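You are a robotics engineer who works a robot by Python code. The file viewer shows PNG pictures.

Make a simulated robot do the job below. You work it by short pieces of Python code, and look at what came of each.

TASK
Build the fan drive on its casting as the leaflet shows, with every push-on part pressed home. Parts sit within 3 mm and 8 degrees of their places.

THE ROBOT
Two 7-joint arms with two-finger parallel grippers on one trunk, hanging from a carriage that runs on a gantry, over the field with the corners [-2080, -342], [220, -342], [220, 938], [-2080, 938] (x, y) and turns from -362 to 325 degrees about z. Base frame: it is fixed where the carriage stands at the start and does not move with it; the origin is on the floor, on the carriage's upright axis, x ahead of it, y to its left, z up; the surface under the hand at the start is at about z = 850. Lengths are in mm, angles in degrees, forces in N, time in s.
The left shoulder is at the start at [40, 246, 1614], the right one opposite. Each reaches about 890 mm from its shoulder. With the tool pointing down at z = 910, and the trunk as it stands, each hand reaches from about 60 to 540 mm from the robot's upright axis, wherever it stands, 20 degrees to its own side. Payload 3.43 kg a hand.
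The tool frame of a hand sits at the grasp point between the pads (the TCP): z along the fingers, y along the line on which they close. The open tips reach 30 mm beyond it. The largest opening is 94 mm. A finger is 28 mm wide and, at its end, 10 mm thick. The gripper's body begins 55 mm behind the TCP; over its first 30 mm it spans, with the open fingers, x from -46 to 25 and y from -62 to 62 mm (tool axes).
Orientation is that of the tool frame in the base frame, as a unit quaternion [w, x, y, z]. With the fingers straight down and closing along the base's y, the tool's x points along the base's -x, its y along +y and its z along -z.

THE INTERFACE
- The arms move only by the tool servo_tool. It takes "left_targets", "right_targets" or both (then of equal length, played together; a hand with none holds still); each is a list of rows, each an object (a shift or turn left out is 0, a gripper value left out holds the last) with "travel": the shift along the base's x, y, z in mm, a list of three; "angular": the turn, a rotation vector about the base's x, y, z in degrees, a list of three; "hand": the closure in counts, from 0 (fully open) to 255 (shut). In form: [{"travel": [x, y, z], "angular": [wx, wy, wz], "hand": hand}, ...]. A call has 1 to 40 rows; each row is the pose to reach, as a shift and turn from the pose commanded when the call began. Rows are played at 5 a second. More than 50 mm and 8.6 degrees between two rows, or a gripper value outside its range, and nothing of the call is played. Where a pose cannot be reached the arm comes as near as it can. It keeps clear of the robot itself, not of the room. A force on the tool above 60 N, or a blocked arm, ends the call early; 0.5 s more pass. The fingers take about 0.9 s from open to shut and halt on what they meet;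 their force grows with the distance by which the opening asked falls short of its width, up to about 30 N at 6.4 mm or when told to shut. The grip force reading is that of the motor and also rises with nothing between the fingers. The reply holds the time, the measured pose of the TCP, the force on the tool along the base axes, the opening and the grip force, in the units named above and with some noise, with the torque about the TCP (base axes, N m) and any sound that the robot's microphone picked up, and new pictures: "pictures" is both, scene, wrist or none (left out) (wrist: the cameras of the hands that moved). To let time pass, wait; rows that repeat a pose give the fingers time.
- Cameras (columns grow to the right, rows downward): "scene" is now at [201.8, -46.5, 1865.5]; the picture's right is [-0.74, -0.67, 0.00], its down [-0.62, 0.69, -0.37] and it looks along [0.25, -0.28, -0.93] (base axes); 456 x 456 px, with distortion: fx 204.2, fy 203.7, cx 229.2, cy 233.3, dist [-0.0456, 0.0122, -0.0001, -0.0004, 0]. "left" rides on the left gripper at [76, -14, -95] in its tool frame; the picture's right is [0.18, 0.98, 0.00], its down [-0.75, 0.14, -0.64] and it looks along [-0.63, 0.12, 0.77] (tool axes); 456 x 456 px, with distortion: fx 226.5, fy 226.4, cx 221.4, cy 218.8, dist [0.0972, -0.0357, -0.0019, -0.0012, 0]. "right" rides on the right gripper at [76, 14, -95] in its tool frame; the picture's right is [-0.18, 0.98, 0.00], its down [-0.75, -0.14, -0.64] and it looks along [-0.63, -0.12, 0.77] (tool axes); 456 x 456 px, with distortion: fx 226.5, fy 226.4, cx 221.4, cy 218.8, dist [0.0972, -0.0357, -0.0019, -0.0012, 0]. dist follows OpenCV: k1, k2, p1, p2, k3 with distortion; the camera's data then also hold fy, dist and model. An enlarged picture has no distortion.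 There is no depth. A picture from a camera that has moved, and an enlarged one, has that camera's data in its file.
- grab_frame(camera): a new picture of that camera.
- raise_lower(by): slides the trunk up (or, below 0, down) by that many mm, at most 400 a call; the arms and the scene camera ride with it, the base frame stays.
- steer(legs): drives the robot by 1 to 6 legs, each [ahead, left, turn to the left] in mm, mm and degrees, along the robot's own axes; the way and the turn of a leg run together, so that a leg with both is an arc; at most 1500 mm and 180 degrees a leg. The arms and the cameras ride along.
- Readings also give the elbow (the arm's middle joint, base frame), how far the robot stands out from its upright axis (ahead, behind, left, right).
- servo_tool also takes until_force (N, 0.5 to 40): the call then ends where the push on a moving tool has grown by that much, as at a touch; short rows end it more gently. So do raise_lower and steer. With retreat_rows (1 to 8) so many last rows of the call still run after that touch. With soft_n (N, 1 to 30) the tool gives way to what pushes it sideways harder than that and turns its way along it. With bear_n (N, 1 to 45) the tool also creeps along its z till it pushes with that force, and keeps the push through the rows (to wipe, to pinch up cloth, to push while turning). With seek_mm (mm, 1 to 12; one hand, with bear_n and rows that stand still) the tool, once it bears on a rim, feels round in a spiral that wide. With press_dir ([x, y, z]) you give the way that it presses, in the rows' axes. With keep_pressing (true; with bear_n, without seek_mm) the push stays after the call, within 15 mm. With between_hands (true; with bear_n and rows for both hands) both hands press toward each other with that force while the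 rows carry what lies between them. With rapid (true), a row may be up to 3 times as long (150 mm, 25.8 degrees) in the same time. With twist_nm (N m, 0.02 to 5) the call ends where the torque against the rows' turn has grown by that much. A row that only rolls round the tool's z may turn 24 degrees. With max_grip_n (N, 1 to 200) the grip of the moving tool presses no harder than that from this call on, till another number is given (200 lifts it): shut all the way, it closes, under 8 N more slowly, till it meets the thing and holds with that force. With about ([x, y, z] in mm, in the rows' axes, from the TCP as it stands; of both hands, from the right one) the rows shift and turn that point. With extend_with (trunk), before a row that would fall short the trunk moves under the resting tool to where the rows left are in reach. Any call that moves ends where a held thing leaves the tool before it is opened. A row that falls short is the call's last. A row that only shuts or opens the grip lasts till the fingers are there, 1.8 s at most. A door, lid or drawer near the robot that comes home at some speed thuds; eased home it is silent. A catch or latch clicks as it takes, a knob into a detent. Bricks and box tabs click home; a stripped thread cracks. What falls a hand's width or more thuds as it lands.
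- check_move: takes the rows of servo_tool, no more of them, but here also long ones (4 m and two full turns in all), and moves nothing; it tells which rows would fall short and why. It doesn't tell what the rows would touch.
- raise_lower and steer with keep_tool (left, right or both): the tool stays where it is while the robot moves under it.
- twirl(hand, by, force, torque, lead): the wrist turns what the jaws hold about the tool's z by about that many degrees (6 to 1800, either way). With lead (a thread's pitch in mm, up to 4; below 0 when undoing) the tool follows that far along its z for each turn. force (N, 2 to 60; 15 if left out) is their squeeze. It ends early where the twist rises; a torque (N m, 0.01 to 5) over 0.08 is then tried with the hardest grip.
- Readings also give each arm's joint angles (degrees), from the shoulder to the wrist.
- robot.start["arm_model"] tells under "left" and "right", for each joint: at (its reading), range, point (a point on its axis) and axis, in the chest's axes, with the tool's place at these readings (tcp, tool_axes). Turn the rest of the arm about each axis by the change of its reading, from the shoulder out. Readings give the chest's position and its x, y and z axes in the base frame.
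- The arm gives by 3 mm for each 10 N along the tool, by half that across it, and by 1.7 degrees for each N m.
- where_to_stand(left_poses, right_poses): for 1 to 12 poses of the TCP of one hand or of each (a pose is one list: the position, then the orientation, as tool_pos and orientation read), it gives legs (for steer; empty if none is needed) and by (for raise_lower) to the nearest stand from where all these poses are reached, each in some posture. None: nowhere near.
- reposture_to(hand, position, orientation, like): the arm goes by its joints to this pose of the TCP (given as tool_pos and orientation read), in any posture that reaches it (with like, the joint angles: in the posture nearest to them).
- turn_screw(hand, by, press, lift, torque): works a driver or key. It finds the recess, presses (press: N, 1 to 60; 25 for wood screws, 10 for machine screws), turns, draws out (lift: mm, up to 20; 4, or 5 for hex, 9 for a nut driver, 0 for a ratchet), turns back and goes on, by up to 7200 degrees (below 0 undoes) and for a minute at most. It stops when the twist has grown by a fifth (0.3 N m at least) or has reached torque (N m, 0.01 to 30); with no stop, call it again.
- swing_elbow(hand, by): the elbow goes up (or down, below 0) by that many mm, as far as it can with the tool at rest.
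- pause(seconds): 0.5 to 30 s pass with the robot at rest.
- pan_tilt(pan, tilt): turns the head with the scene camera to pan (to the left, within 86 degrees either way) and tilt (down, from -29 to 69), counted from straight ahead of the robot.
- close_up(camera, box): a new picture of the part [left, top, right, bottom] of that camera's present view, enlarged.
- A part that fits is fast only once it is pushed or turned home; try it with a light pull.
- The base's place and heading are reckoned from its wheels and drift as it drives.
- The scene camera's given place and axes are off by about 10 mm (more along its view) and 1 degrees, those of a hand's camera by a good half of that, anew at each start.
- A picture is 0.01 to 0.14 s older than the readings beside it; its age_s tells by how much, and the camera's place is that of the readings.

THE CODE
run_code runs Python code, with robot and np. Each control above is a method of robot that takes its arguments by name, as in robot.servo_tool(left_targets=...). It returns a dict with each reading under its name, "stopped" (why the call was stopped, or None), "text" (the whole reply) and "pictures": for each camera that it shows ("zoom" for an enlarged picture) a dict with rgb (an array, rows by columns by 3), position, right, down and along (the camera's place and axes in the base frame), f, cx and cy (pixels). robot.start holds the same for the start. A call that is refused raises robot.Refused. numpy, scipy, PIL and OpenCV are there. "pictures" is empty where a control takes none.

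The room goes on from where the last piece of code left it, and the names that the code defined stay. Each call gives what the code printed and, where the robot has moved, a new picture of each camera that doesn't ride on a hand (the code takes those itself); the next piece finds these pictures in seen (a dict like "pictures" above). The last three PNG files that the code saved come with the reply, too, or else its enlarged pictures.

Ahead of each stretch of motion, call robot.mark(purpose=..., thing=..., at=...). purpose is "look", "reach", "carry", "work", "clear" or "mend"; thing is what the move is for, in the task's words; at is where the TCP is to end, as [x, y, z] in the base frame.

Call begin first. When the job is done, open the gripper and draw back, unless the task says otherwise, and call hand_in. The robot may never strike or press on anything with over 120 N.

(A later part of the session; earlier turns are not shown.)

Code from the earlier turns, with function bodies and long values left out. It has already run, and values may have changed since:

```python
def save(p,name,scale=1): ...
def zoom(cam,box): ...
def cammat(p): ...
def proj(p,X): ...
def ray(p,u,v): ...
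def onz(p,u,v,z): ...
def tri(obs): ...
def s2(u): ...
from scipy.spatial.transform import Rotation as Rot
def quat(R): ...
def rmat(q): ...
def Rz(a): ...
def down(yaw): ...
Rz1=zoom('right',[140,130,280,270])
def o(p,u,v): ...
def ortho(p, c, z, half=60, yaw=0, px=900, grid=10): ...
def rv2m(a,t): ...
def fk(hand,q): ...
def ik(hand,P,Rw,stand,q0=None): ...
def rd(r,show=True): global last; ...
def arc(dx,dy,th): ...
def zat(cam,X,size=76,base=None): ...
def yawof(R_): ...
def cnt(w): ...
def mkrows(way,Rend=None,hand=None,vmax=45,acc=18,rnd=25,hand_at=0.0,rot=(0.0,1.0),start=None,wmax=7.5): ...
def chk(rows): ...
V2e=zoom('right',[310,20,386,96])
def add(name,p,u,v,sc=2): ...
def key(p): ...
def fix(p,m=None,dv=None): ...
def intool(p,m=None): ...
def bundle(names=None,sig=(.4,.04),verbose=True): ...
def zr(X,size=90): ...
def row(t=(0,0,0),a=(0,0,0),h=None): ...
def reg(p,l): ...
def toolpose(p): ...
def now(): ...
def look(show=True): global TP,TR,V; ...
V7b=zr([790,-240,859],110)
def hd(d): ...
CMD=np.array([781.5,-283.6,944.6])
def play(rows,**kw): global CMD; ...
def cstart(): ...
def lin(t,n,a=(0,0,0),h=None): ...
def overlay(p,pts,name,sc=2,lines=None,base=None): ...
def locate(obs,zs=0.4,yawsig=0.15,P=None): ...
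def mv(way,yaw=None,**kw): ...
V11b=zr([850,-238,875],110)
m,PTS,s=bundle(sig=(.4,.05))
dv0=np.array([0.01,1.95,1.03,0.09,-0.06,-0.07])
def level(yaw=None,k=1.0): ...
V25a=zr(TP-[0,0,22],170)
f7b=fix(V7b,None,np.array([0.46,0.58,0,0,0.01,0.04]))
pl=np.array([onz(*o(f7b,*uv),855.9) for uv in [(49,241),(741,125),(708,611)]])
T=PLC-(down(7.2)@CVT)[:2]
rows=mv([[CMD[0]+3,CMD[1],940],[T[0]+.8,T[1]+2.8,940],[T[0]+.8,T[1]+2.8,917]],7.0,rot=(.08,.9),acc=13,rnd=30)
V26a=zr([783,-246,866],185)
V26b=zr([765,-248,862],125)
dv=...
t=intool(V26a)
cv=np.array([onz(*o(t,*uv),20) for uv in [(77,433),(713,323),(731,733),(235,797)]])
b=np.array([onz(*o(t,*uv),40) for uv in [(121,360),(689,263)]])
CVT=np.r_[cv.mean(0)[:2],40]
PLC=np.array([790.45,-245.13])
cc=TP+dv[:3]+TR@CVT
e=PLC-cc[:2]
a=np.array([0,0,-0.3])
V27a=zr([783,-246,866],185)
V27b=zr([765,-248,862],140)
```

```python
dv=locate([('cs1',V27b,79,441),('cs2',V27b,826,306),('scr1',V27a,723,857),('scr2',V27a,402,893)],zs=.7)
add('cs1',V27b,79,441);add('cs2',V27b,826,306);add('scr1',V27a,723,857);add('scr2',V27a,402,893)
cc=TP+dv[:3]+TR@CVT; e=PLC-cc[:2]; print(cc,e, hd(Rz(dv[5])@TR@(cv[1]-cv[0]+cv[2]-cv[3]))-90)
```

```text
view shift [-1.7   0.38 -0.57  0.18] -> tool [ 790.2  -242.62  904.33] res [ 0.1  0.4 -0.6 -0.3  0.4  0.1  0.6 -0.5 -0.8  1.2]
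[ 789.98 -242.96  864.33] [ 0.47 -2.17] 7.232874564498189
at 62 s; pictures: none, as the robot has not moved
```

```python
rows=[row((0.25,-1.2,0)),row((0.45,-2.2,-0.3)),row((0.45,-2.2,-0.8))]+[row((0.45,-2.2,-0.8-0.8*i)) for i in range(1,19)]
r=play(rows,until_force=8,soft_n=2); V28=look()
V28a=zr([783,-246,866],185); V28b=zr([765,-248,862],140); save(V28a,'a.png',2); save(V28b,'b.png',2)
```

```text
t 66.3 pos [792.5, -247.2, 895.0] yaw 6.65 zax [0.0021, -0.0019, -1.0] F [-0.2, 0.4, 1.3] T [0.09, -0.03, 0.0] w 71.4 g 29.9 stop stopped in row 19 (right hand): the force on the tool changed by as much as was asked; the commanded pose now lies on the row's line, as far along as the tool got
   q [8.1, 12.7, 52.6, 87.2, 5.4, -102.2, -37.6] el [470.6, -81.4, 1039.2] chest [217.3, 169.3, 1358.2]
   extra {"right joints allow a turn about the tool's z of": [260.0, -190.0], 'heard': 'snap', 'stopped in row 19 (right hand)': "the force on the tool changed by as much as was asked; the commanded pose now lies on the row's line, as far along as the tool got"}
   meas-cmd [-1.69 -3.97  0.  ]
   cam-reading [-0.95 -0.17  0.21]
at 66 s; pictures: scene, a.png, b.png
```

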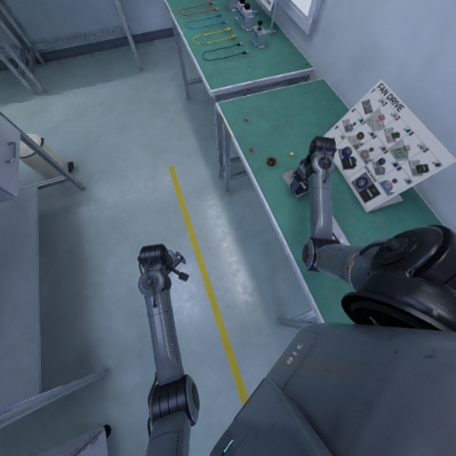

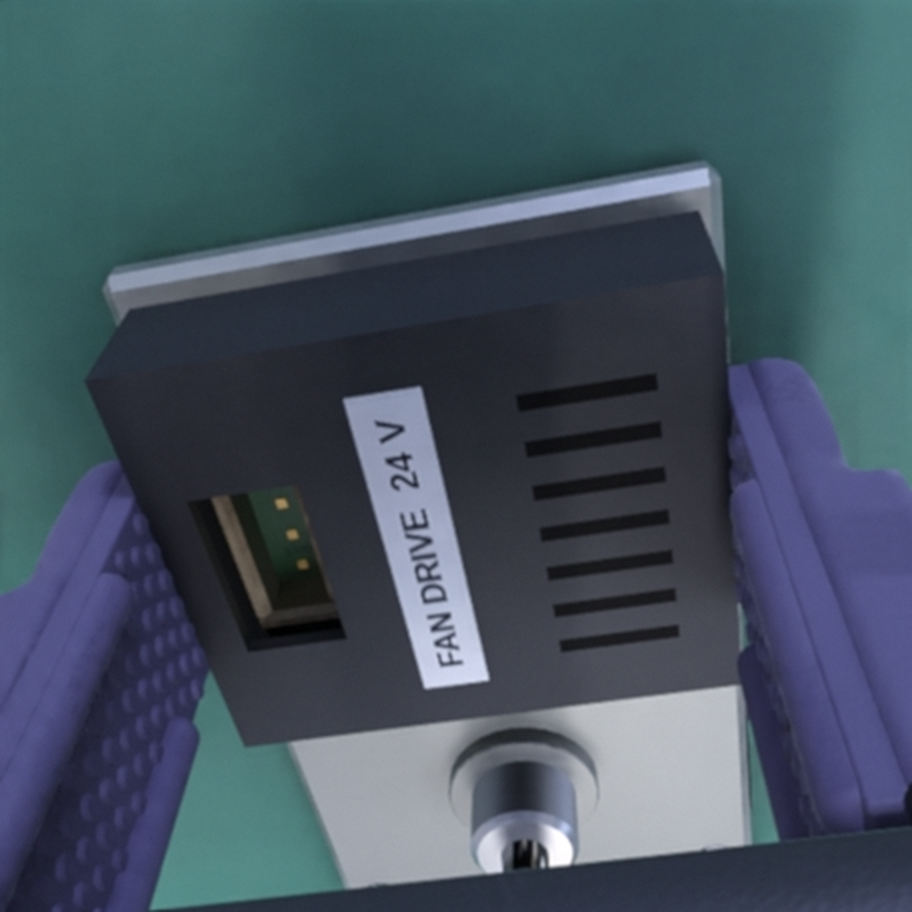

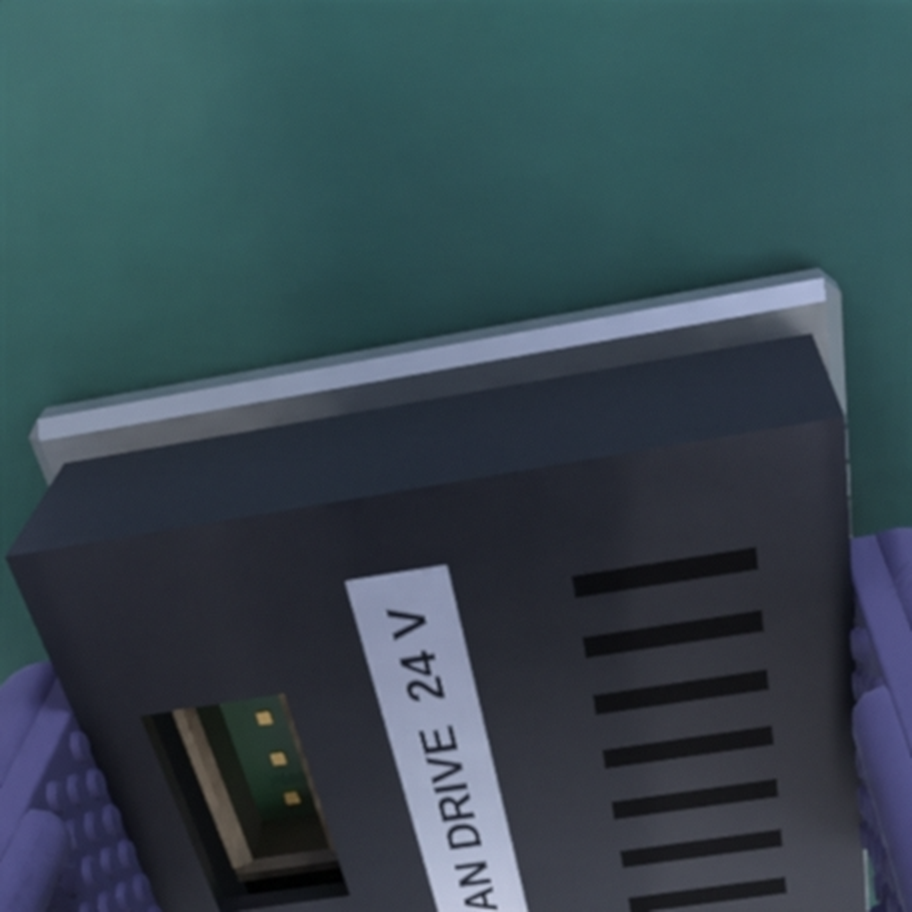

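```python
robot.mark(purpose='work',thing='cover',at=[792,-247,895])
r=play([row((0,0,-2.5)),row((0,0,-4.5)),row((0,0,-5)),row((0,0,-2)),row((0,0,0.5)),row((0,0,1.5))]); V29=look()
V29b=zr(TP+(np.array([765,-248,862])-toolpose(V28)[0]),140); save(V29b,'b.png',2)
```

```text
t 67.8 pos [792.5, -247.0, 895.1] yaw 6.65 zax [0.0001, -0.002, -1.0] F [-0.1, 0.3, -1.7] T [-0.01, -0.05, -0.02] w 71.4 g 30.4 stop None
   q [8.1, 12.8, 52.5, 87.2, 5.4, -102.2, -37.5] el [469.4, -86.0, 1038.9] chest [217.2, 169.4, 1358.2]
   extra {"right joints allow a turn about the tool's z of": [260.0, -190.0]}
   meas-cmd [-1.69 -3.77 -1.4 ]
   cam-reading [-0.89 -0.14  0.31]
at 68 s; pictures: scene, b.png
```

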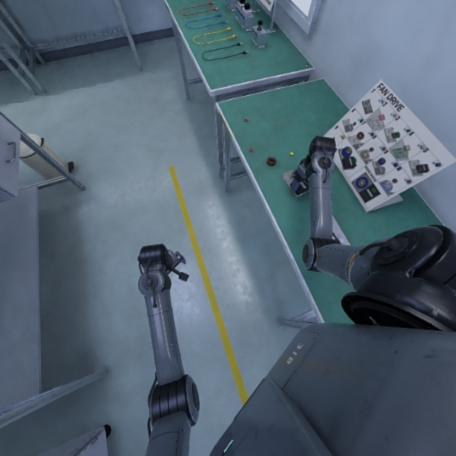

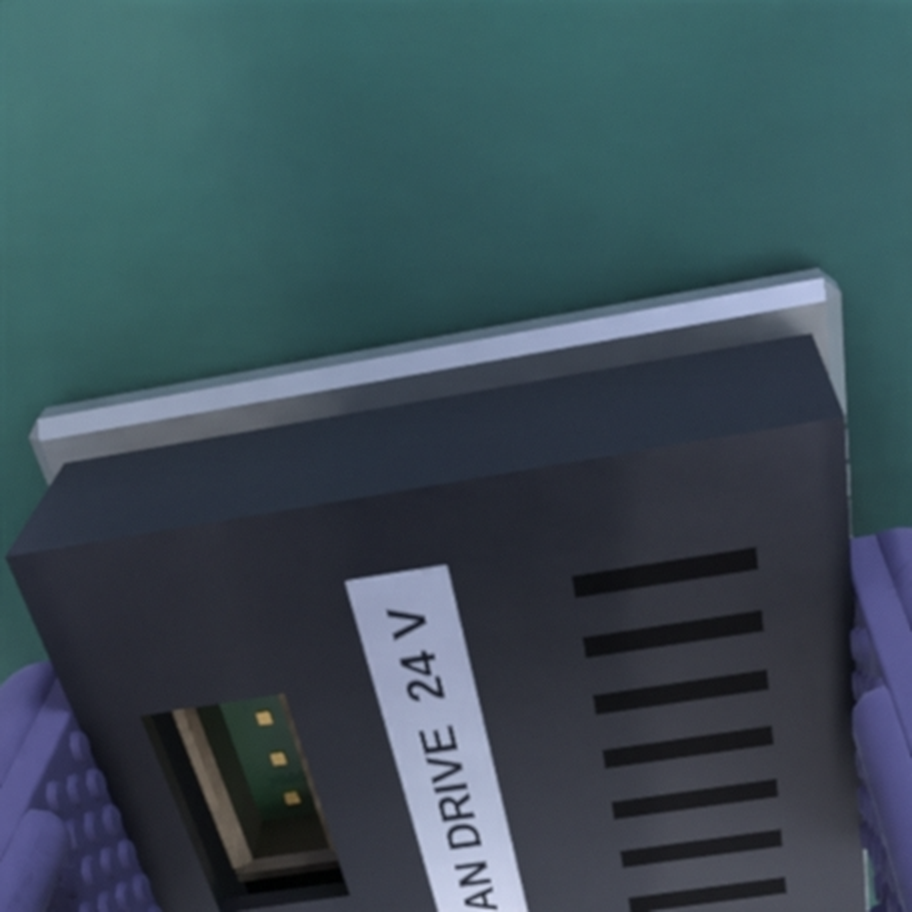

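```python
robot.mark(purpose='clear',thing='cover',at=[790,-262,925])
r=play([row((0,0,-1),h=cnt(82)),row((0,0,-1)),row((0,0,-0.5)),row((0,0,6)),row((0,-2,19)),row((-2,-15,29))]); V30=look()
V30a=zr([795,-246,866],185); V30b=zr([794,-268,868],76); save(V30a,'a.png',2); save(V30b,'b.png',2); save(V2e,'c.png',2)
```

```text
t 69.5 pos [790.9, -261.8, 925.7] yaw 6.65 zax [0.0001, -0.002, -1.0] F [0.3, -0.7, 0.3] T [-0.02, -0.03, 0.0] w 82.2 g 0.1 stop None
   q [8.5, 14.5, 54.2, 89.9, 4.8, -106.6, -38.7] el [476.0, -94.8, 1042.6] chest [217.3, 169.4, 1358.3]
   extra {"right joints allow a turn about the tool's z of": [0.0, -180.0]}
   meas-cmd [-1.29 -3.57  0.2 ]
   cam-reading [-1.38 -0.09 -0.29]
at 69 s; pictures: scene, a.png, b.png, c.png
```

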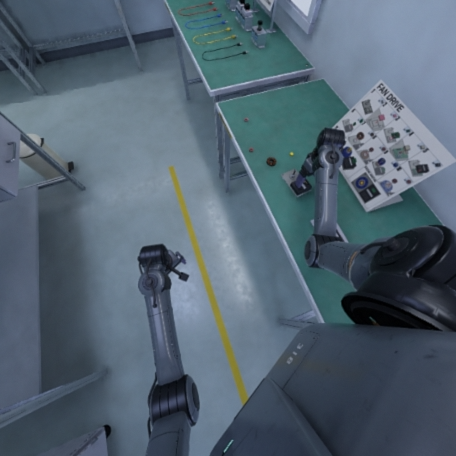

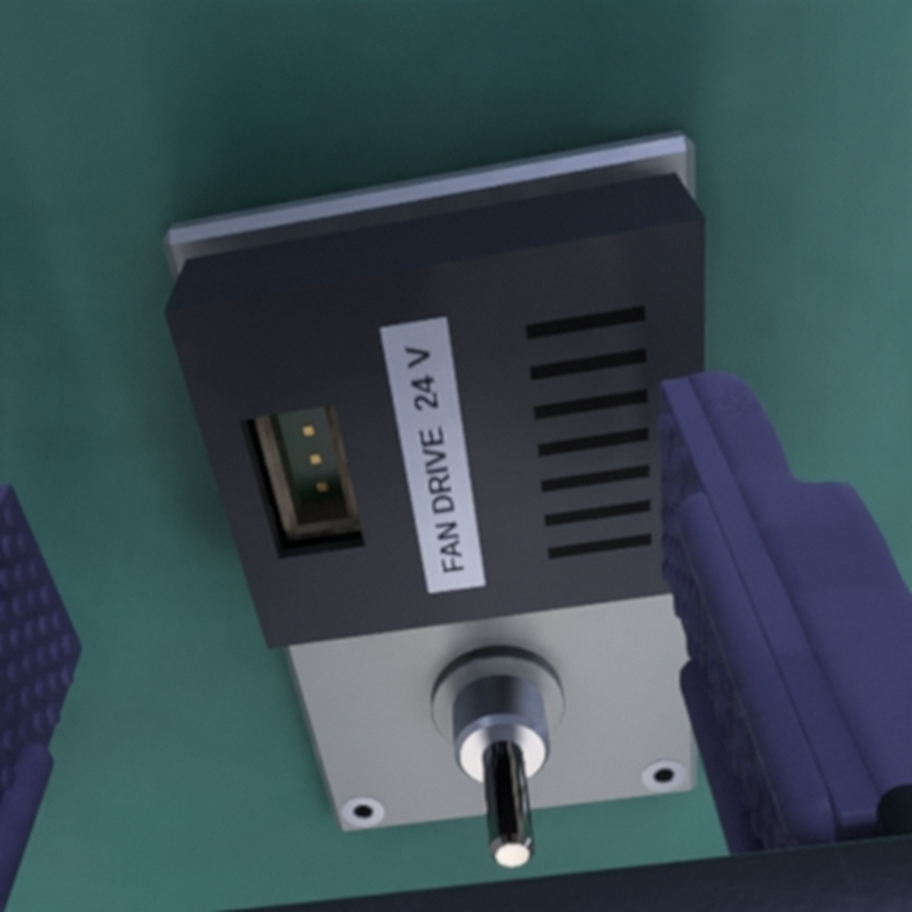

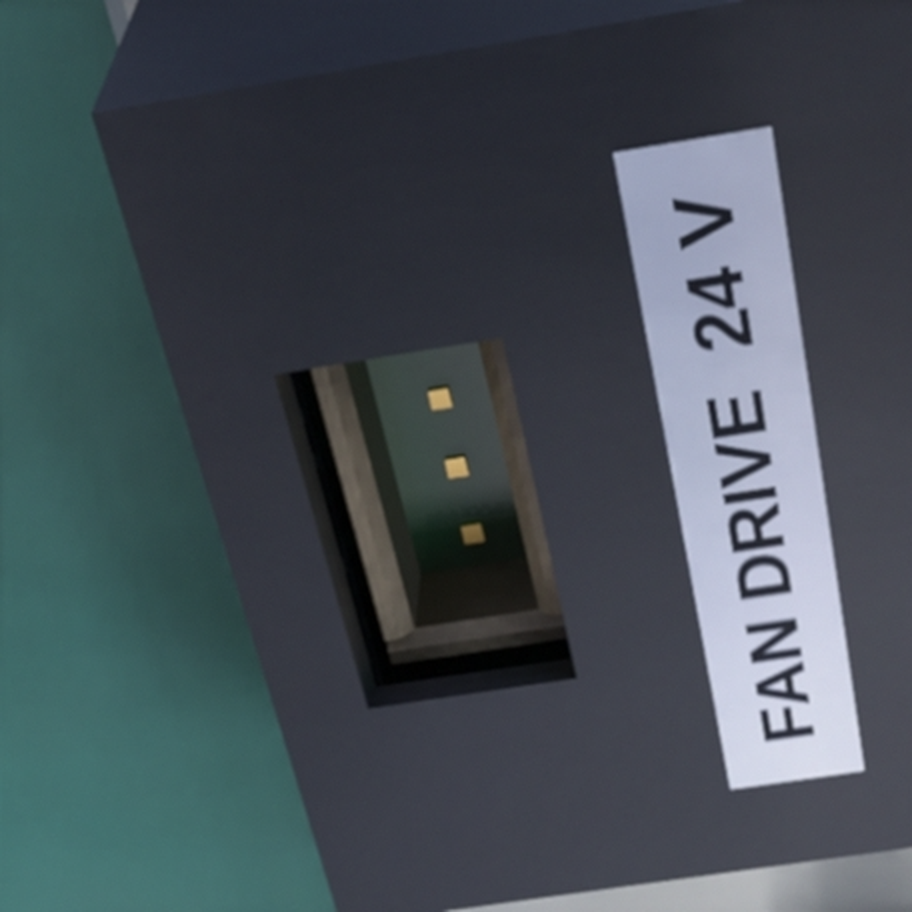

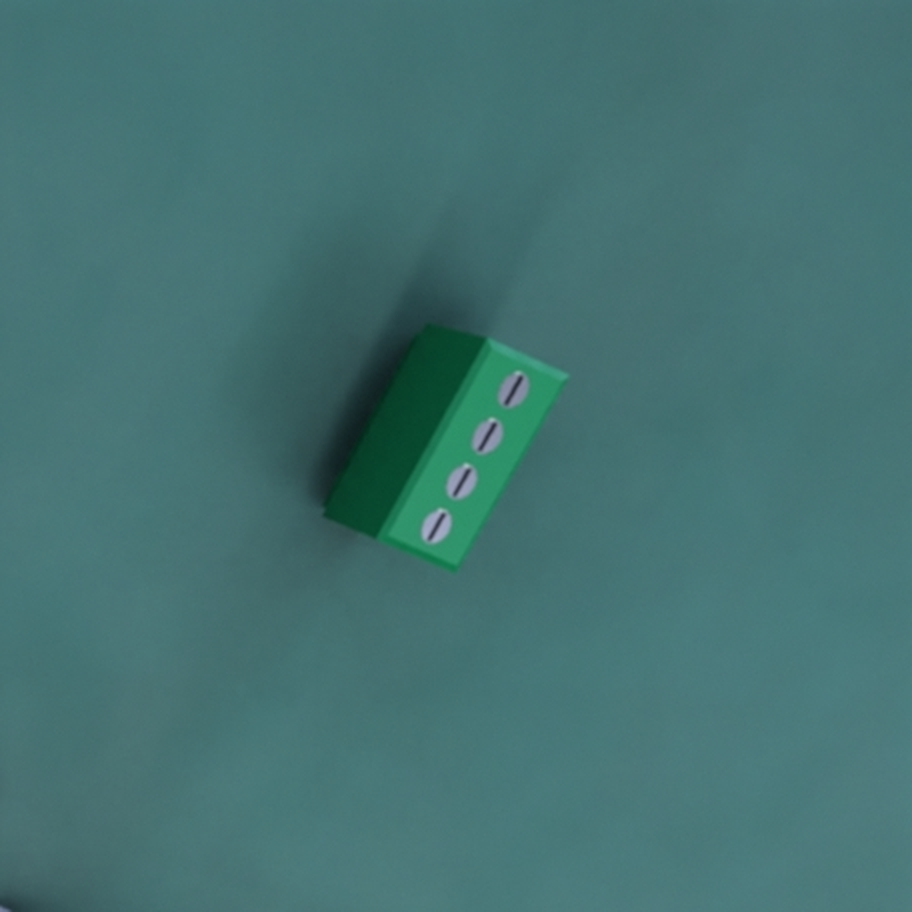

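```python
ob=[('cs1',V30a,169,245),('cs2',V30a,686,153),('scr1',V30a,663,775),('scr2',V30a,363,811),('shaft',V30a,512,855)]
dv30=locate(ob,zs=.7)
for n,p,u,v in ob: add(n,p,u,v)
f30=fix(V30b,None,dv30); f30a=fix(V30a,None,dv30)
ZC=874.4
wn=np.array([onz(*o(f30,*uv),ZC) for uv in [(275,374),(502,338),(577,678),(369,708)]]); print(wn.mean(0),np.linalg.norm(wn-np.roll(wn,1,0),axis=1),hd(wn[2]-wn[1]+wn[3]-wn[0]))
for i in range(4): PTS['W%d'%(i+1)]=wn[i]
for n,uv in dict(L1=(612,152),L2=(772,126),L3=(865,771),L4=(730,790),CV1=(92,113)).items(): PTS[n]=onz(*o(f30,*uv),ZC+(0.1 if n[0]=='L' else 0)); add(n,V30b,*uv); print(n,PTS[n])
cvw=np.array([onz(*o(f30a,*uv),ZC) for uv in [(166,313),(705,217),(268,648)]]); print(cvw,np.linalg.norm(cvw[1]-cvw[0]),(cvw[1]+cvw[2])/2)
hp=np.array([onz(*o(f30,*uv),861.8) for uv in [(440,399),(457,467),(473,534)]]); print(hp,(hp[0]+hp[1])/2)
S=[tri([o(fix(Rz1,None,dv0),*a),o(fix(V2e),*b)]) for a,b in zip([(655,163),(657,181),(658,198),(659,215)],[(513,389),(487,436),(462,482),(436,526)])]
for s_ in S: print(s_)
sc=np.array([onz(*o(fix(V2e),*b),874) for b in [(513,389),(487,436),(462,482),(436,526)]]); print(sc.mean(0),hd(sc[3]-sc[0]),np.linalg.norm(sc[3]-sc[0]))
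pg=np.array([onz(*o(fix(V2e),*b),873) for b in [(488,337),(570,375),(458,572),(377,539)]]); print(np.linalg.norm(pg-np.roll(pg,1,0),axis=1))
save(zat('scene',sc.mean(0),40),'a.png',2)
```

```text
view shift [-2.81  1.39 -0.12  0.19] -> tool [ 788.09 -260.41  925.58] res [ 0.   0.8 -0.6 -0.8  0.7  1.   0.5  0.5 -0.3 -1.2 -0.2  1.2]
[ 793.34 -267.88  874.4 ] [23.98 13.94 23.97 13.92] 6.941619473618663
L1 [ 769.6 -255.2  874.5]
L2 [ 768.53 -246.09  874.5 ]
L3 [ 812.43 -240.78  874.5 ]
L4 [ 813.56 -249.83  874.5 ]
CV1 [ 766.03 -284.37  874.4 ]
[[ 766.19 -284.15  874.4 ]
 [ 757.07 -212.73  874.4 ]
 [ 823.54 -277.28  874.4 ]] 72.00439931527319 [ 790.31 -245.    874.4 ]
[[ 790.56 -267.93  861.8 ]
 [ 795.51 -267.29  861.8 ]
 [ 800.56 -266.68  861.8 ]] [ 793.04 -267.61  861.8 ]
(array([ 392.44, -238.13,  875.93]), [np.float64(0.14323854456293222), np.float64(0.1432385445628624)])
(array([ 397.55, -238.25,  876.06]), [np.float64(0.22069302529771803), np.float64(0.2206930252978172)])
(array([ 402.51, -238.48,  876.25]), [np.float64(0.12728192624985313), np.float64(0.12728192624967644)])
(array([ 407.5 , -238.82,  876.35]), [np.float64(0.165960738359183), np.float64(0.16596073835919817)])
[ 399.87 -237.57  874.  ] -1.9459225624652405 15.12278245606448
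[22.17 12.14 21.91 12.14]
at 69 s; pictures: a.png
```

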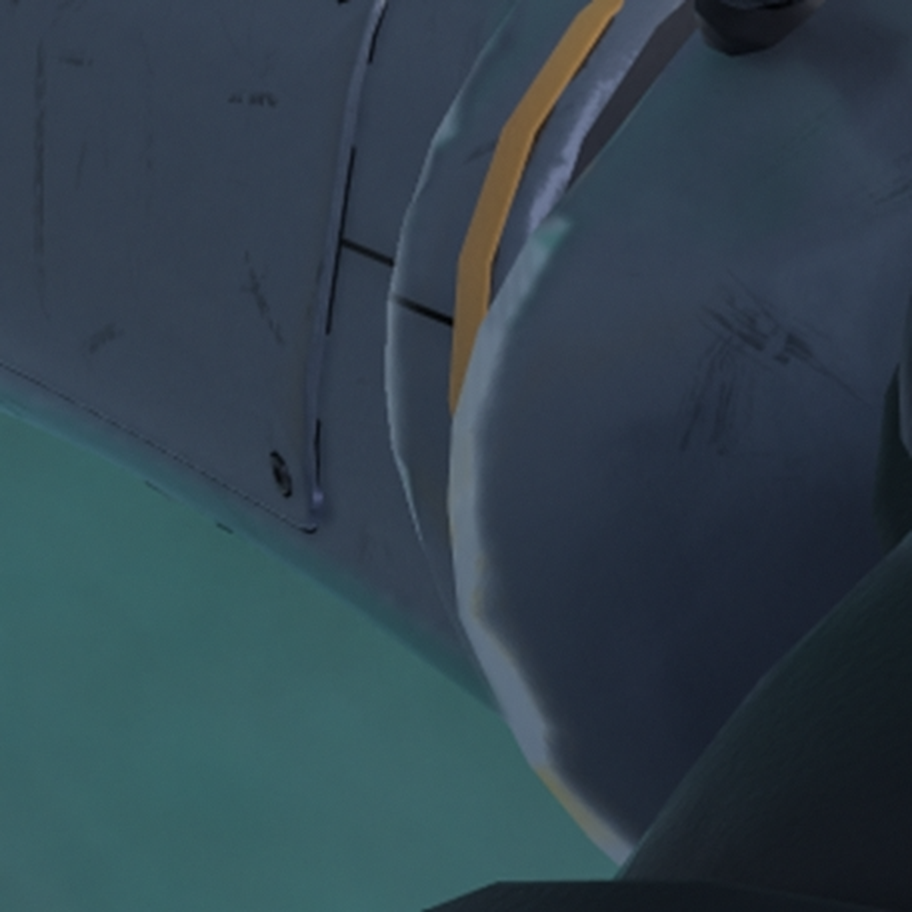

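```python
HDR=np.array([793.1,-267.65])
rows=mv([[720,-255,938],[402.5,-235.0,935],[402.5,-235.0,914]],-2.3,hand=cnt(32),hand_at=.2,rot=(0.4,.95),acc=16,rnd=25)
t=chk(rows)
if 'every row' in t:
    robot.mark(purpose='reach',thing='plug',at=[401,-238,897])
    r=play(rows); V31=look()
    V31a=zr([400,-238,868],90); save(V31,'a.png',2); save(V31a,'b.png',2)
```

```text
12 rows: right hand would fall short: row 9, 10, 11, 12 (row 9: the arm would meet the robot's body; short by 39.0 mm and 2.0 degrees; another posture of the arm reaches the last pose; with extend_with the robot looks for a place from which the rows are in reach)
at 69 s; pictures: scene
```

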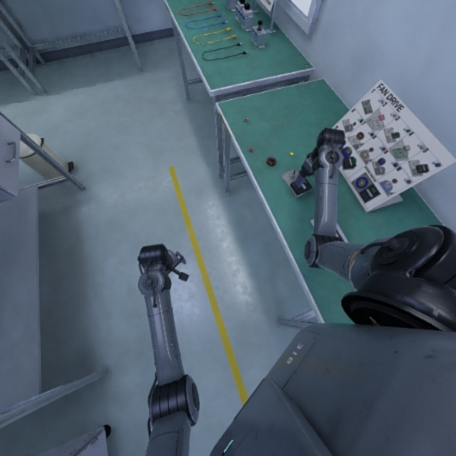

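```python
for name,way,yaw,rot in [('low',[[720,-255,925],[402.5,-235.0,914]],-2.3,(.6,.98)),
                     ('yaw88',[[720,-255,930],[402.5,-235.0,925],[402.5,-235.0,914]],87.7,(.05,.95)),
                     ('curve',[[600,-310,925],[430,-300,920],[402.5,-235.0,914]],-2.3,(.5,.98)),
                     ('yaw30',[[720,-255,925],[402.5,-235.0,914]],30,(.05,.95))]:
    print(name); chk(mv(way,yaw,hand=cnt(32),hand_at=.2,rot=rot,acc=16,rnd=40))
```

```text
low
12 rows: right hand would fall short: row 10, 11, 12 (row 10: the arm would meet the robot's body; short by 26.0 mm and 2.0 degrees; another posture of the arm reaches the last pose; with extend_with the robot looks for a place from which the rows are in reach)
yaw88
15 rows: right hand would fall short: row 11, 13, 14, 15 (row 11: the arm would meet the robot's body; short by 10.0 mm and 2.0 degrees; another posture of the arm reaches the last pose; with extend_with the robot looks for a place from which the rows are in reach)
curve
12 rows: right hand would fall short: row 10, 11, 12 (row 10: the arm would meet the robot's body; short by 32.0 mm and 1.0 degrees; another posture of the arm reaches the last pose; with extend_with the robot looks for a place from which the rows are in reach)
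yaw30
12 rows: right hand would fall short: row 9, 11, 12 (row 9: the arm would meet the robot's body; short by 10.0 mm and 1.0 degrees; another posture of the arm reaches the last pose; with extend_with the robot looks for a place from which the rows are in reach)
at 69 s; pictures: scene
```

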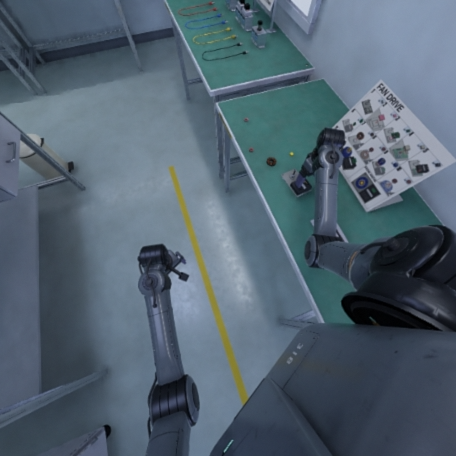

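```python
robot.mark(purpose='reach',thing='plug',at=[401,-238,897])
def drive(dx,dy,th,**kw):
    global CMD
    A=np.array(last['chest axes']); h=np.degrees(np.arctan2(A[0,1],A[0,0]))
    d=Rz(-h)@[dx,dy,0]; off=CMD-now()[0]
    r=rd(robot.steer(legs=[arc(d[0],d[1],th)],**kw)); CMD=now()[0]+Rz(th)@off
    print(r['robot x, y, heading']); return r
r=drive(0,100,0)
rows=mv([[720,-180,935],[402.5,-235.0,932],[402.5,-235.0,914]],-2.3,hand=cnt(32),hand_at=.2,rot=(0.4,.95),acc=16,rnd=25)
t=chk(rows)
if 'every row' in t:
    r=play(rows); V31=look()
    V31a=zr([400,-238,868],90); save(V31,'a.png',2); save(V31a,'b.png',2)
```

```text
t 71.2 pos [788.6, -158.9, 926.5] yaw 6.54 zax [0.0001, -0.002, -1.0] F [0.3, -0.2, 0.1] T [-0.01, 0.01, 0.01] w 82.2 g 0.1 stop None
   q [8.5, 14.4, 54.1, 89.9, 4.8, -106.6, -38.7] el [474.1, 8.6, 1038.8] chest [214.1, 272.5, 1358.3]
[215.0, 273.2, 28.1]
12 rows: every row is in reach
t 74.0 pos [398.6, -239.5, 911.6] yaw -2.06 zax [-0.002, 0.0, -1.0] F [-0.5, 0.2, 0.4] T [-0.01, -0.02, 0.01] w 31.7 g 0.0 stop None
   q [1.3, -11.9, 108.3, 119.7, 7.8, -108.1, -85.2] el [342.4, 112.2, 1019.8] chest [214.0, 272.8, 1358.3]
   extra {"right joints allow a turn about the tool's z of": [50.0, -100.0]}
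   meas-cmd [-3.9 -4.5 -2.4]
   cam-reading [0.05 0.54 0.09]
at 74 s; pictures: scene, a.png, b.png
```

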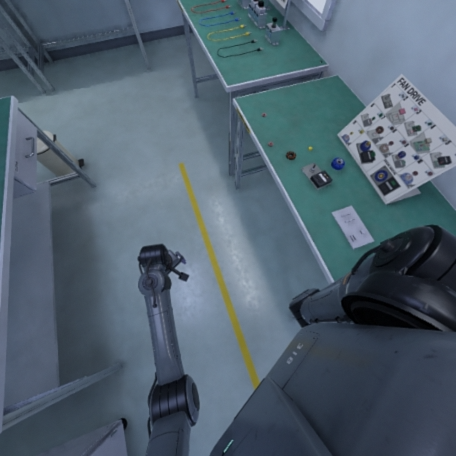

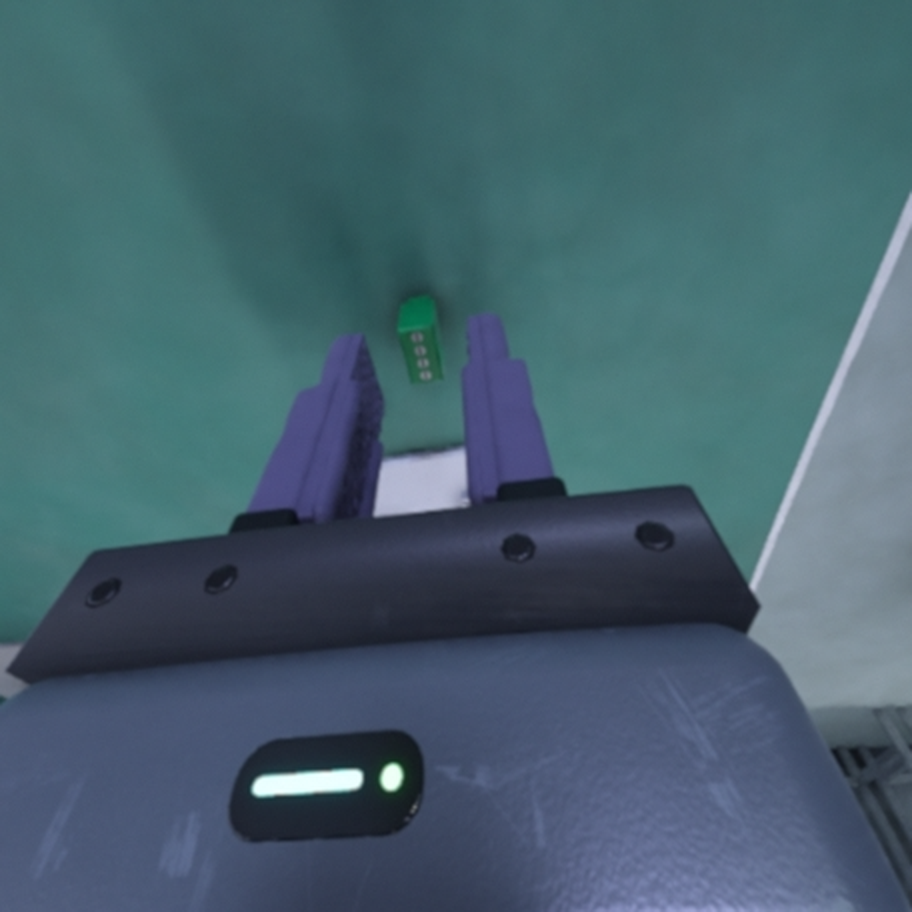

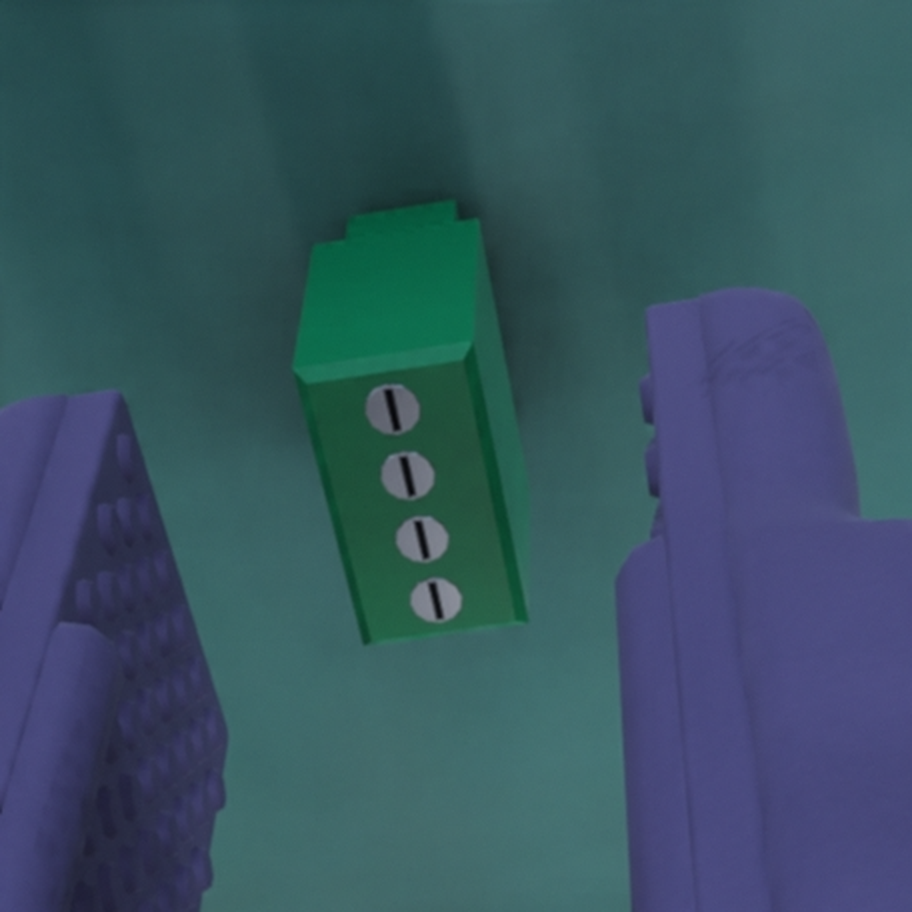

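```python
f=fix(V31a)
print([onz(*o(f,*uv),850) for uv in [(351,215),(455,201)]])
print([onz(*o(f,*uv),857.5) for uv in [(314,245),(477,219)]])
for z in (874.5,875.5,876.5):
    sc=np.array([onz(*o(f,*uv),z) for uv in [(393,409),(408,475),(423,539),(436,600)]]); 
    hh=np.array([onz(*o(f,*uv),z-1.2) for uv in [(293,367),(474,340),(528,624),(362,645)]])
    print(z,sc.mean(0),np.linalg.norm(sc[3]-sc[0]),hd(sc[3]-sc[0]),hh[:2].ravel(),np.linalg.norm(hh-np.roll(hh,1,0),axis=1))
pc=np.array([onz(*o(f,*uv),875.5) for uv in [(393,409),(408,475),(423,539),(436,600)]]).mean(0)
d=pc-TP; d[0]+=0.5; d[1]-=0.7; d[2]=896.0-TP[2]; print(d)
assert np.linalg.norm(d[:2])<6
r=play([row(d*[.7,.7,.25]),row(d*[1,1,.6]),row(d*[1,1,.9]),row(d)]); V32=look()
V32a=zr(TP-[0,0,30],90); save(V32a,'b.png',2)
```

```text
[array([ 388.99, -243.93,  850.  ]), array([ 389.49, -236.18,  850.  ])]
[array([ 387.56, -245.78,  857.5 ]), array([ 388.01, -234.03,  857.5 ])]
874.5 [ 400.15 -240.68  874.5 ] 15.103260375728494 -2.2451560878431063 [ 388.9  -246.36  873.3   389.42 -234.2   873.3 ] [22.21 12.16 22.33 12.14]
875.5 [ 399.59 -240.5   875.5 ] 14.994281803100383 -2.245156087843145 [ 388.43 -246.14  874.3   388.94 -234.08  874.3 ] [22.05 12.08 22.17 12.05]
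876.5 [ 399.03 -240.33  876.5 ] 14.885303230472385 -2.2451560878431676 [ 387.95 -245.93  875.3   388.46 -233.95  875.3 ] [21.89 11.99 22.01 11.97]
[  1.49  -1.7  -15.6 ]
t 75.1 pos [400.4, -241.1, 895.9] yaw -2.18 zax [0.0, 0.0, -1.0] F [0.2, -0.7, 0.0] T [-0.01, 0.0, 0.0] w 31.7 g 0.1 stop None
   q [1.7, -12.0, 108.2, 117.4, 7.9, -105.6, -85.2] el [346.1, 112.5, 1020.1] chest [214.1, 272.9, 1358.3]
   extra {"right joints allow a turn about the tool's z of": [50.0, -120.0]}
   meas-cmd [-3.59 -4.4  -2.5 ]
   cam-reading [-1.32 -1.01 -0.22]
at 75 s; pictures: scene, b.png
```

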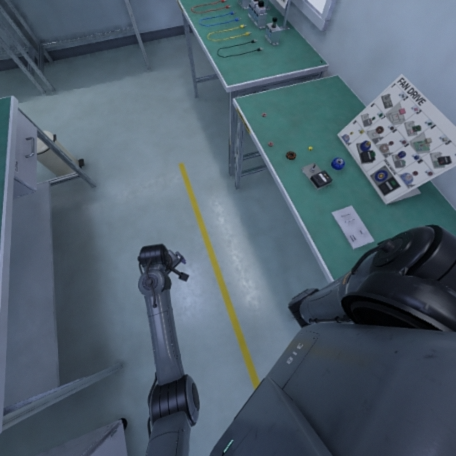

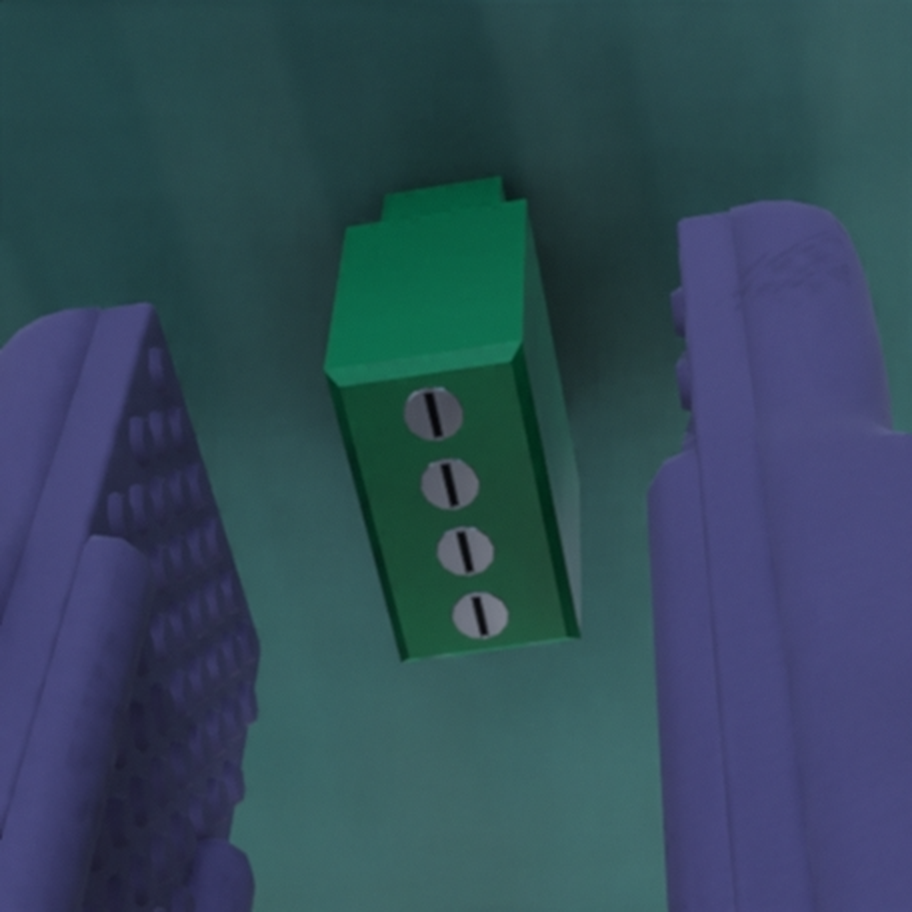

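```python
t=intool(V32a)
for z in (19,20,21):
    sc=np.array([onz(*o(t,*uv),z) for uv in [(433,414),(450,484),(466,551),(481,615)]])
    hh=np.array([onz(*o(t,*uv),z+1.2) for uv in [(326,369),(522,341),(581,638),(401,662)]])
    print(z,sc.mean(0),np.linalg.norm(sc[3]-sc[0]),hh[:2].ravel(),np.linalg.norm(hh-np.roll(hh,1,0),axis=1))
print([onz(*o(t,*uv),37) for uv in [(347,228),(526,200)]],[onz(*o(t,*uv),45) for uv in [(386,194),(500,177)]])
assert abs(sc.mean(0)[1])<1.5
r=play([row(h=255)]); V33=look()
V33a=zr(TP-[0,0,30],90); save(V33a,'b.png',2)
```

```text
19 [ 1.81  1.01 19.  ] 14.754501321734752 [12.53 -4.86 20.2  12.43  6.91 20.2 ] [21.73 11.77 21.66 11.89]
20 [ 1.18  0.85 20.  ] 14.877111869167335 [12.   -5.07 21.2  11.9   6.8  21.2 ] [21.91 11.87 21.84 11.99]
21 [ 0.56  0.69 21.  ] 14.999722416599932 [11.47 -5.28 22.2  11.37  6.68 22.2 ] [22.09 11.96 22.02 12.08]
[array([13.36, -4.67, 37.  ]), array([13.34,  7.05, 37.  ])] [array([11.65, -2.97, 45.  ]), array([11.57,  4.84, 45.  ])]
t 76.1 pos [400.4, -241.0, 895.9] yaw -2.18 zax [0.0, 0.0, -1.0] F [-0.4, -0.7, 0.4] T [-0.01, 0.01, 0.03] w 10.9 g 30.1 stop None
   q [1.7, -12.0, 108.2, 117.4, 7.9, -105.6, -85.2] el [346.1, 112.5, 1020.1] chest [214.1, 272.9, 1358.3]
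   extra {'left_mean force': [0.11, 0.18, 0.12], 'right_mean force': [-0.12, 0.19, 0.22], "right joints allow a turn about the tool's z of": [50.0, -120.0]}
   meas-cmd [-3.59 -4.3  -2.5 ]
   cam-reading [-1.32 -1.08 -0.23]
at 76 s; pictures: scene, b.png
```

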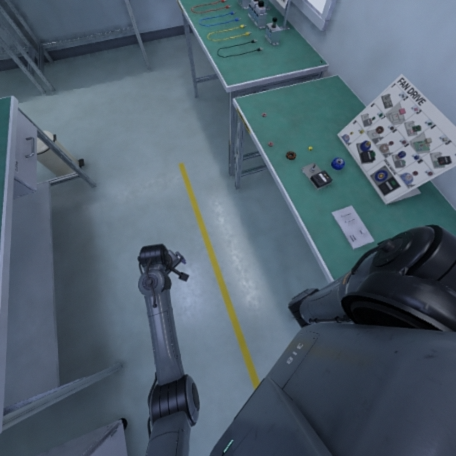

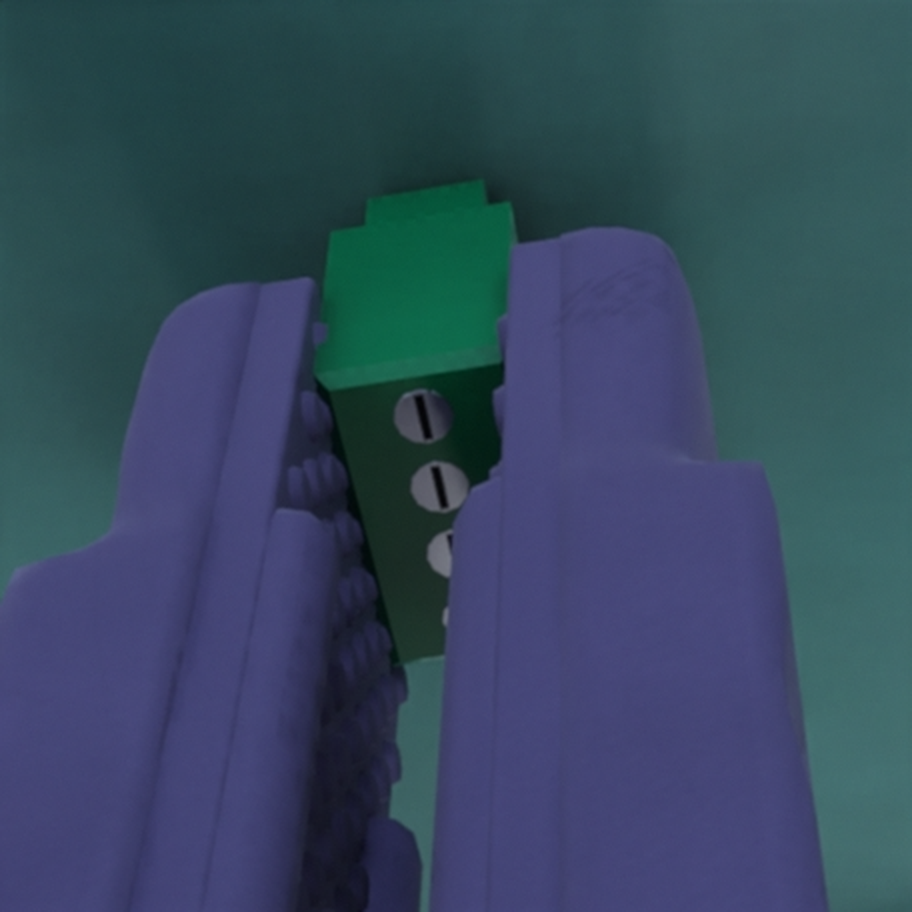

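```python
t=intool(V33a)
print([onz(*o(t,*uv),21) for uv in [(423,416),(440,487)]],[onz(*o(t,*uv),41) for uv in [(330,233),(511,202)]],[onz(*o(t,*uv),47.3) for uv in [(367,199),(483,180)]])
PGT=np.array([0.55,-0.4,45])
T=HDR-(down(7.2)@PGT)[:2]
robot.mark(purpose='carry',thing='plug',at=[float(T[0]),float(T[1]),912])
rows=mv([[CMD[0]+3,CMD[1],945],[T[0]+3.5,T[1]+3.0,945],[T[0]+3.5,T[1]+3.0,929]],7.1,rot=(.08,.9),acc=13,rnd=25); t=chk(rows)
if 'every row' in t:
    r=play(rows); V34=look()
    V34a=zr([790,-250,866],185); V34b=zr([785,-262,874],100); save(V34a,'a.png',2); save(V34b,'b.png',2)
```

```text
[array([ 8.03,  0.02, 21.  ]), array([ 2.95,  0.03, 21.  ])] [array([11.35, -6.6 , 41.  ]), array([11.52,  5.67, 41.  ])] [array([10.48, -4.71, 47.3 ]), array([10.52,  3.41, 47.3 ])]
13 rows: every row is in reach
t 79.2 pos [795.5, -268.2, 928.6] yaw 7.11 zax [0.0024, -0.0059, -1.0] F [-1.0, 0.4, 0.0] T [0.01, 0.02, 0.04] w 10.9 g 30.1 stop None
   q [11.9, 26.1, 62.5, 73.2, 3.7, -101.5, -48.2] el [513.0, -42.0, 1074.0] chest [214.2, 272.9, 1358.3]
   extra {"right joints allow a turn about the tool's z of": [280.0, -190.0]}
   meas-cmd [-1.6  -4.02 -0.4 ]
   cam-reading [ 0.3  -1.26 -0.23]
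at 79 s; pictures: scene, a.png, b.png
```

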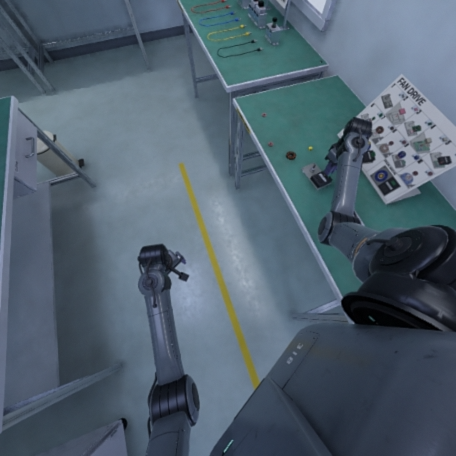

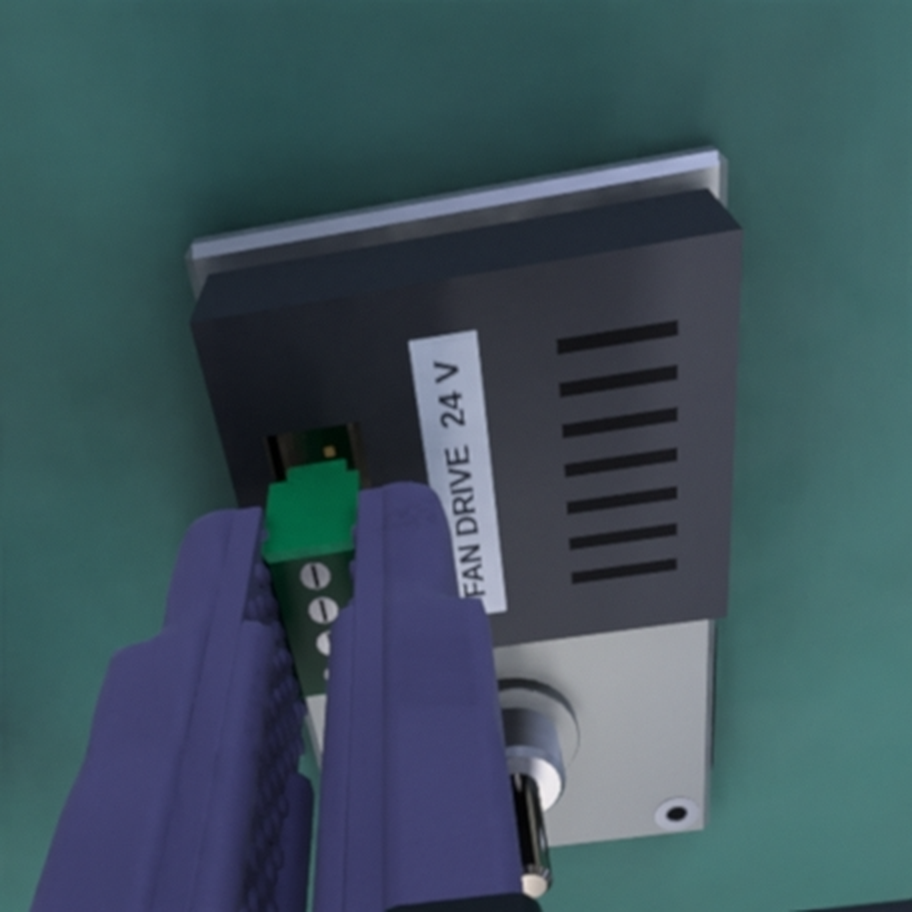

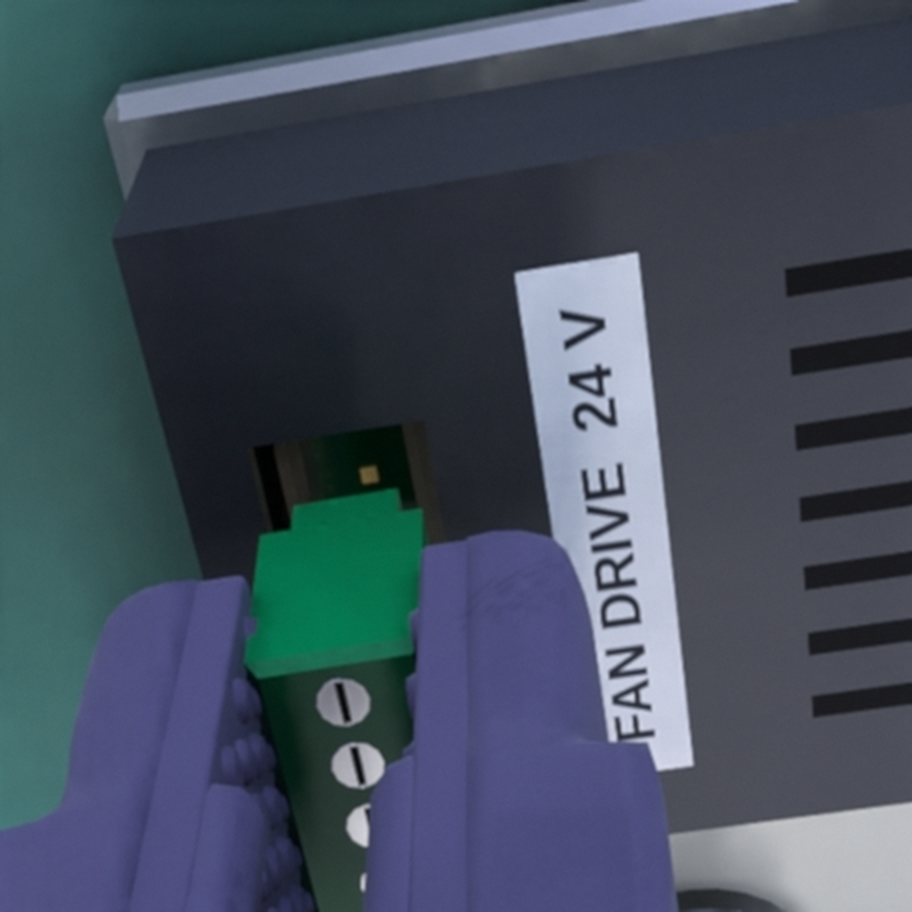

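```python
PTS['HP']=hp[0]
def plugfit(ob,Vb,uvs):
    dv=locate(ob,zs=1,yawsig=.4)
    t=intool(Vb); st=np.mean([onz(*o(t,*uv),47.3) for uv in uvs[:2]],0)-[9.95,0,0]; tp_=onz(*o(t,*uvs[2]),21)-[7.5,0,0]
    Rr=Rz(dv[5])@TR; X=TP+dv[:3]+Rr@st; ax=Rr@(st-tp_); ax/=np.linalg.norm(ax)
    print('stem',X,'err',HDR-X[:2],'axis',np.degrees(ax[:2]),'yaw',yawof(Rr)); return X,ax,Rr@st,yawof(Rr)
X,ax,lev,yw=plugfit([('L1',V34b,514,272),('L2',V34b,638,252),('L3',V34b,694,765),('W1',V34b,245,448),('W2',V34b,425,420),('CV1',V34b,112,239),('cs1',V34b,118,122),('HP',V34b,369,475),('cs2',V34a,719,168),('scr1',V34a,677,813)],V34b,[(294,506),(398,488),(343,702)])
a=np.degrees(np.cross(ax,[0,0,-1]))*.85; a[2]=7.2-yw
sh=Rot.from_rotvec(np.radians(a)).as_matrix()@lev-lev
d=np.r_[HDR-X[:2],872.5-X[2]]-sh; print(a,d)
assert np.linalg.norm(d[:2])<6
r=play([row(d*[.6,.6,.05],a*.6),row(d*[1,1,.2],a),row(d*[1,1,.5],a),row(d*[1,1,.8],a),row(d,a)],until_force=3); V35=look()
V35a=zr([790,-250,866],185); V35b=zr([785,-262,874],100); save(V35a,'a.png',2); save(V35b,'b.png',2)
```

```text
view shift [-1.42  1.98 -0.84  0.16] -> tool [ 794.08 -266.22  927.76] res [-0.   0.3  0.2  0.4 -0.4  0.1  1.4 -0.6 -0.4 -0.1  0.3 -0.5 -0.8  1.1
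  0.1 -0.5 -0.5 -1.1 -0.2  0.7 -0.8  0.4]
stem [ 793.76 -267.13  880.46] err [-0.66 -0.52] axis [ 0.14 -1.58] yaw 7.273608180048217
[ 1.34  0.12 -0.07] [-0.56 -1.63 -7.95]
t 80.6 pos [793.0, -270.5, 918.1] yaw 7.00 zax [0.0005, 0.0241, -0.9997] F [0.3, 0.5, 0.0] T [0.01, -0.01, -0.04] w 10.9 g 30.2 stop None
   q [12.7, 26.3, 64.0, 71.2, 3.3, -101.0, -49.2] el [515.4, -44.4, 1076.4] chest [214.1, 272.9, 1358.3]
   extra {"right joints allow a turn about the tool's z of": [290.0, -190.0]}
   meas-cmd [-3.53 -4.69 -2.95]
   cam-reading [-0.3  -0.26  1.99]
at 81 s; pictures: scene, a.png, b.png
```

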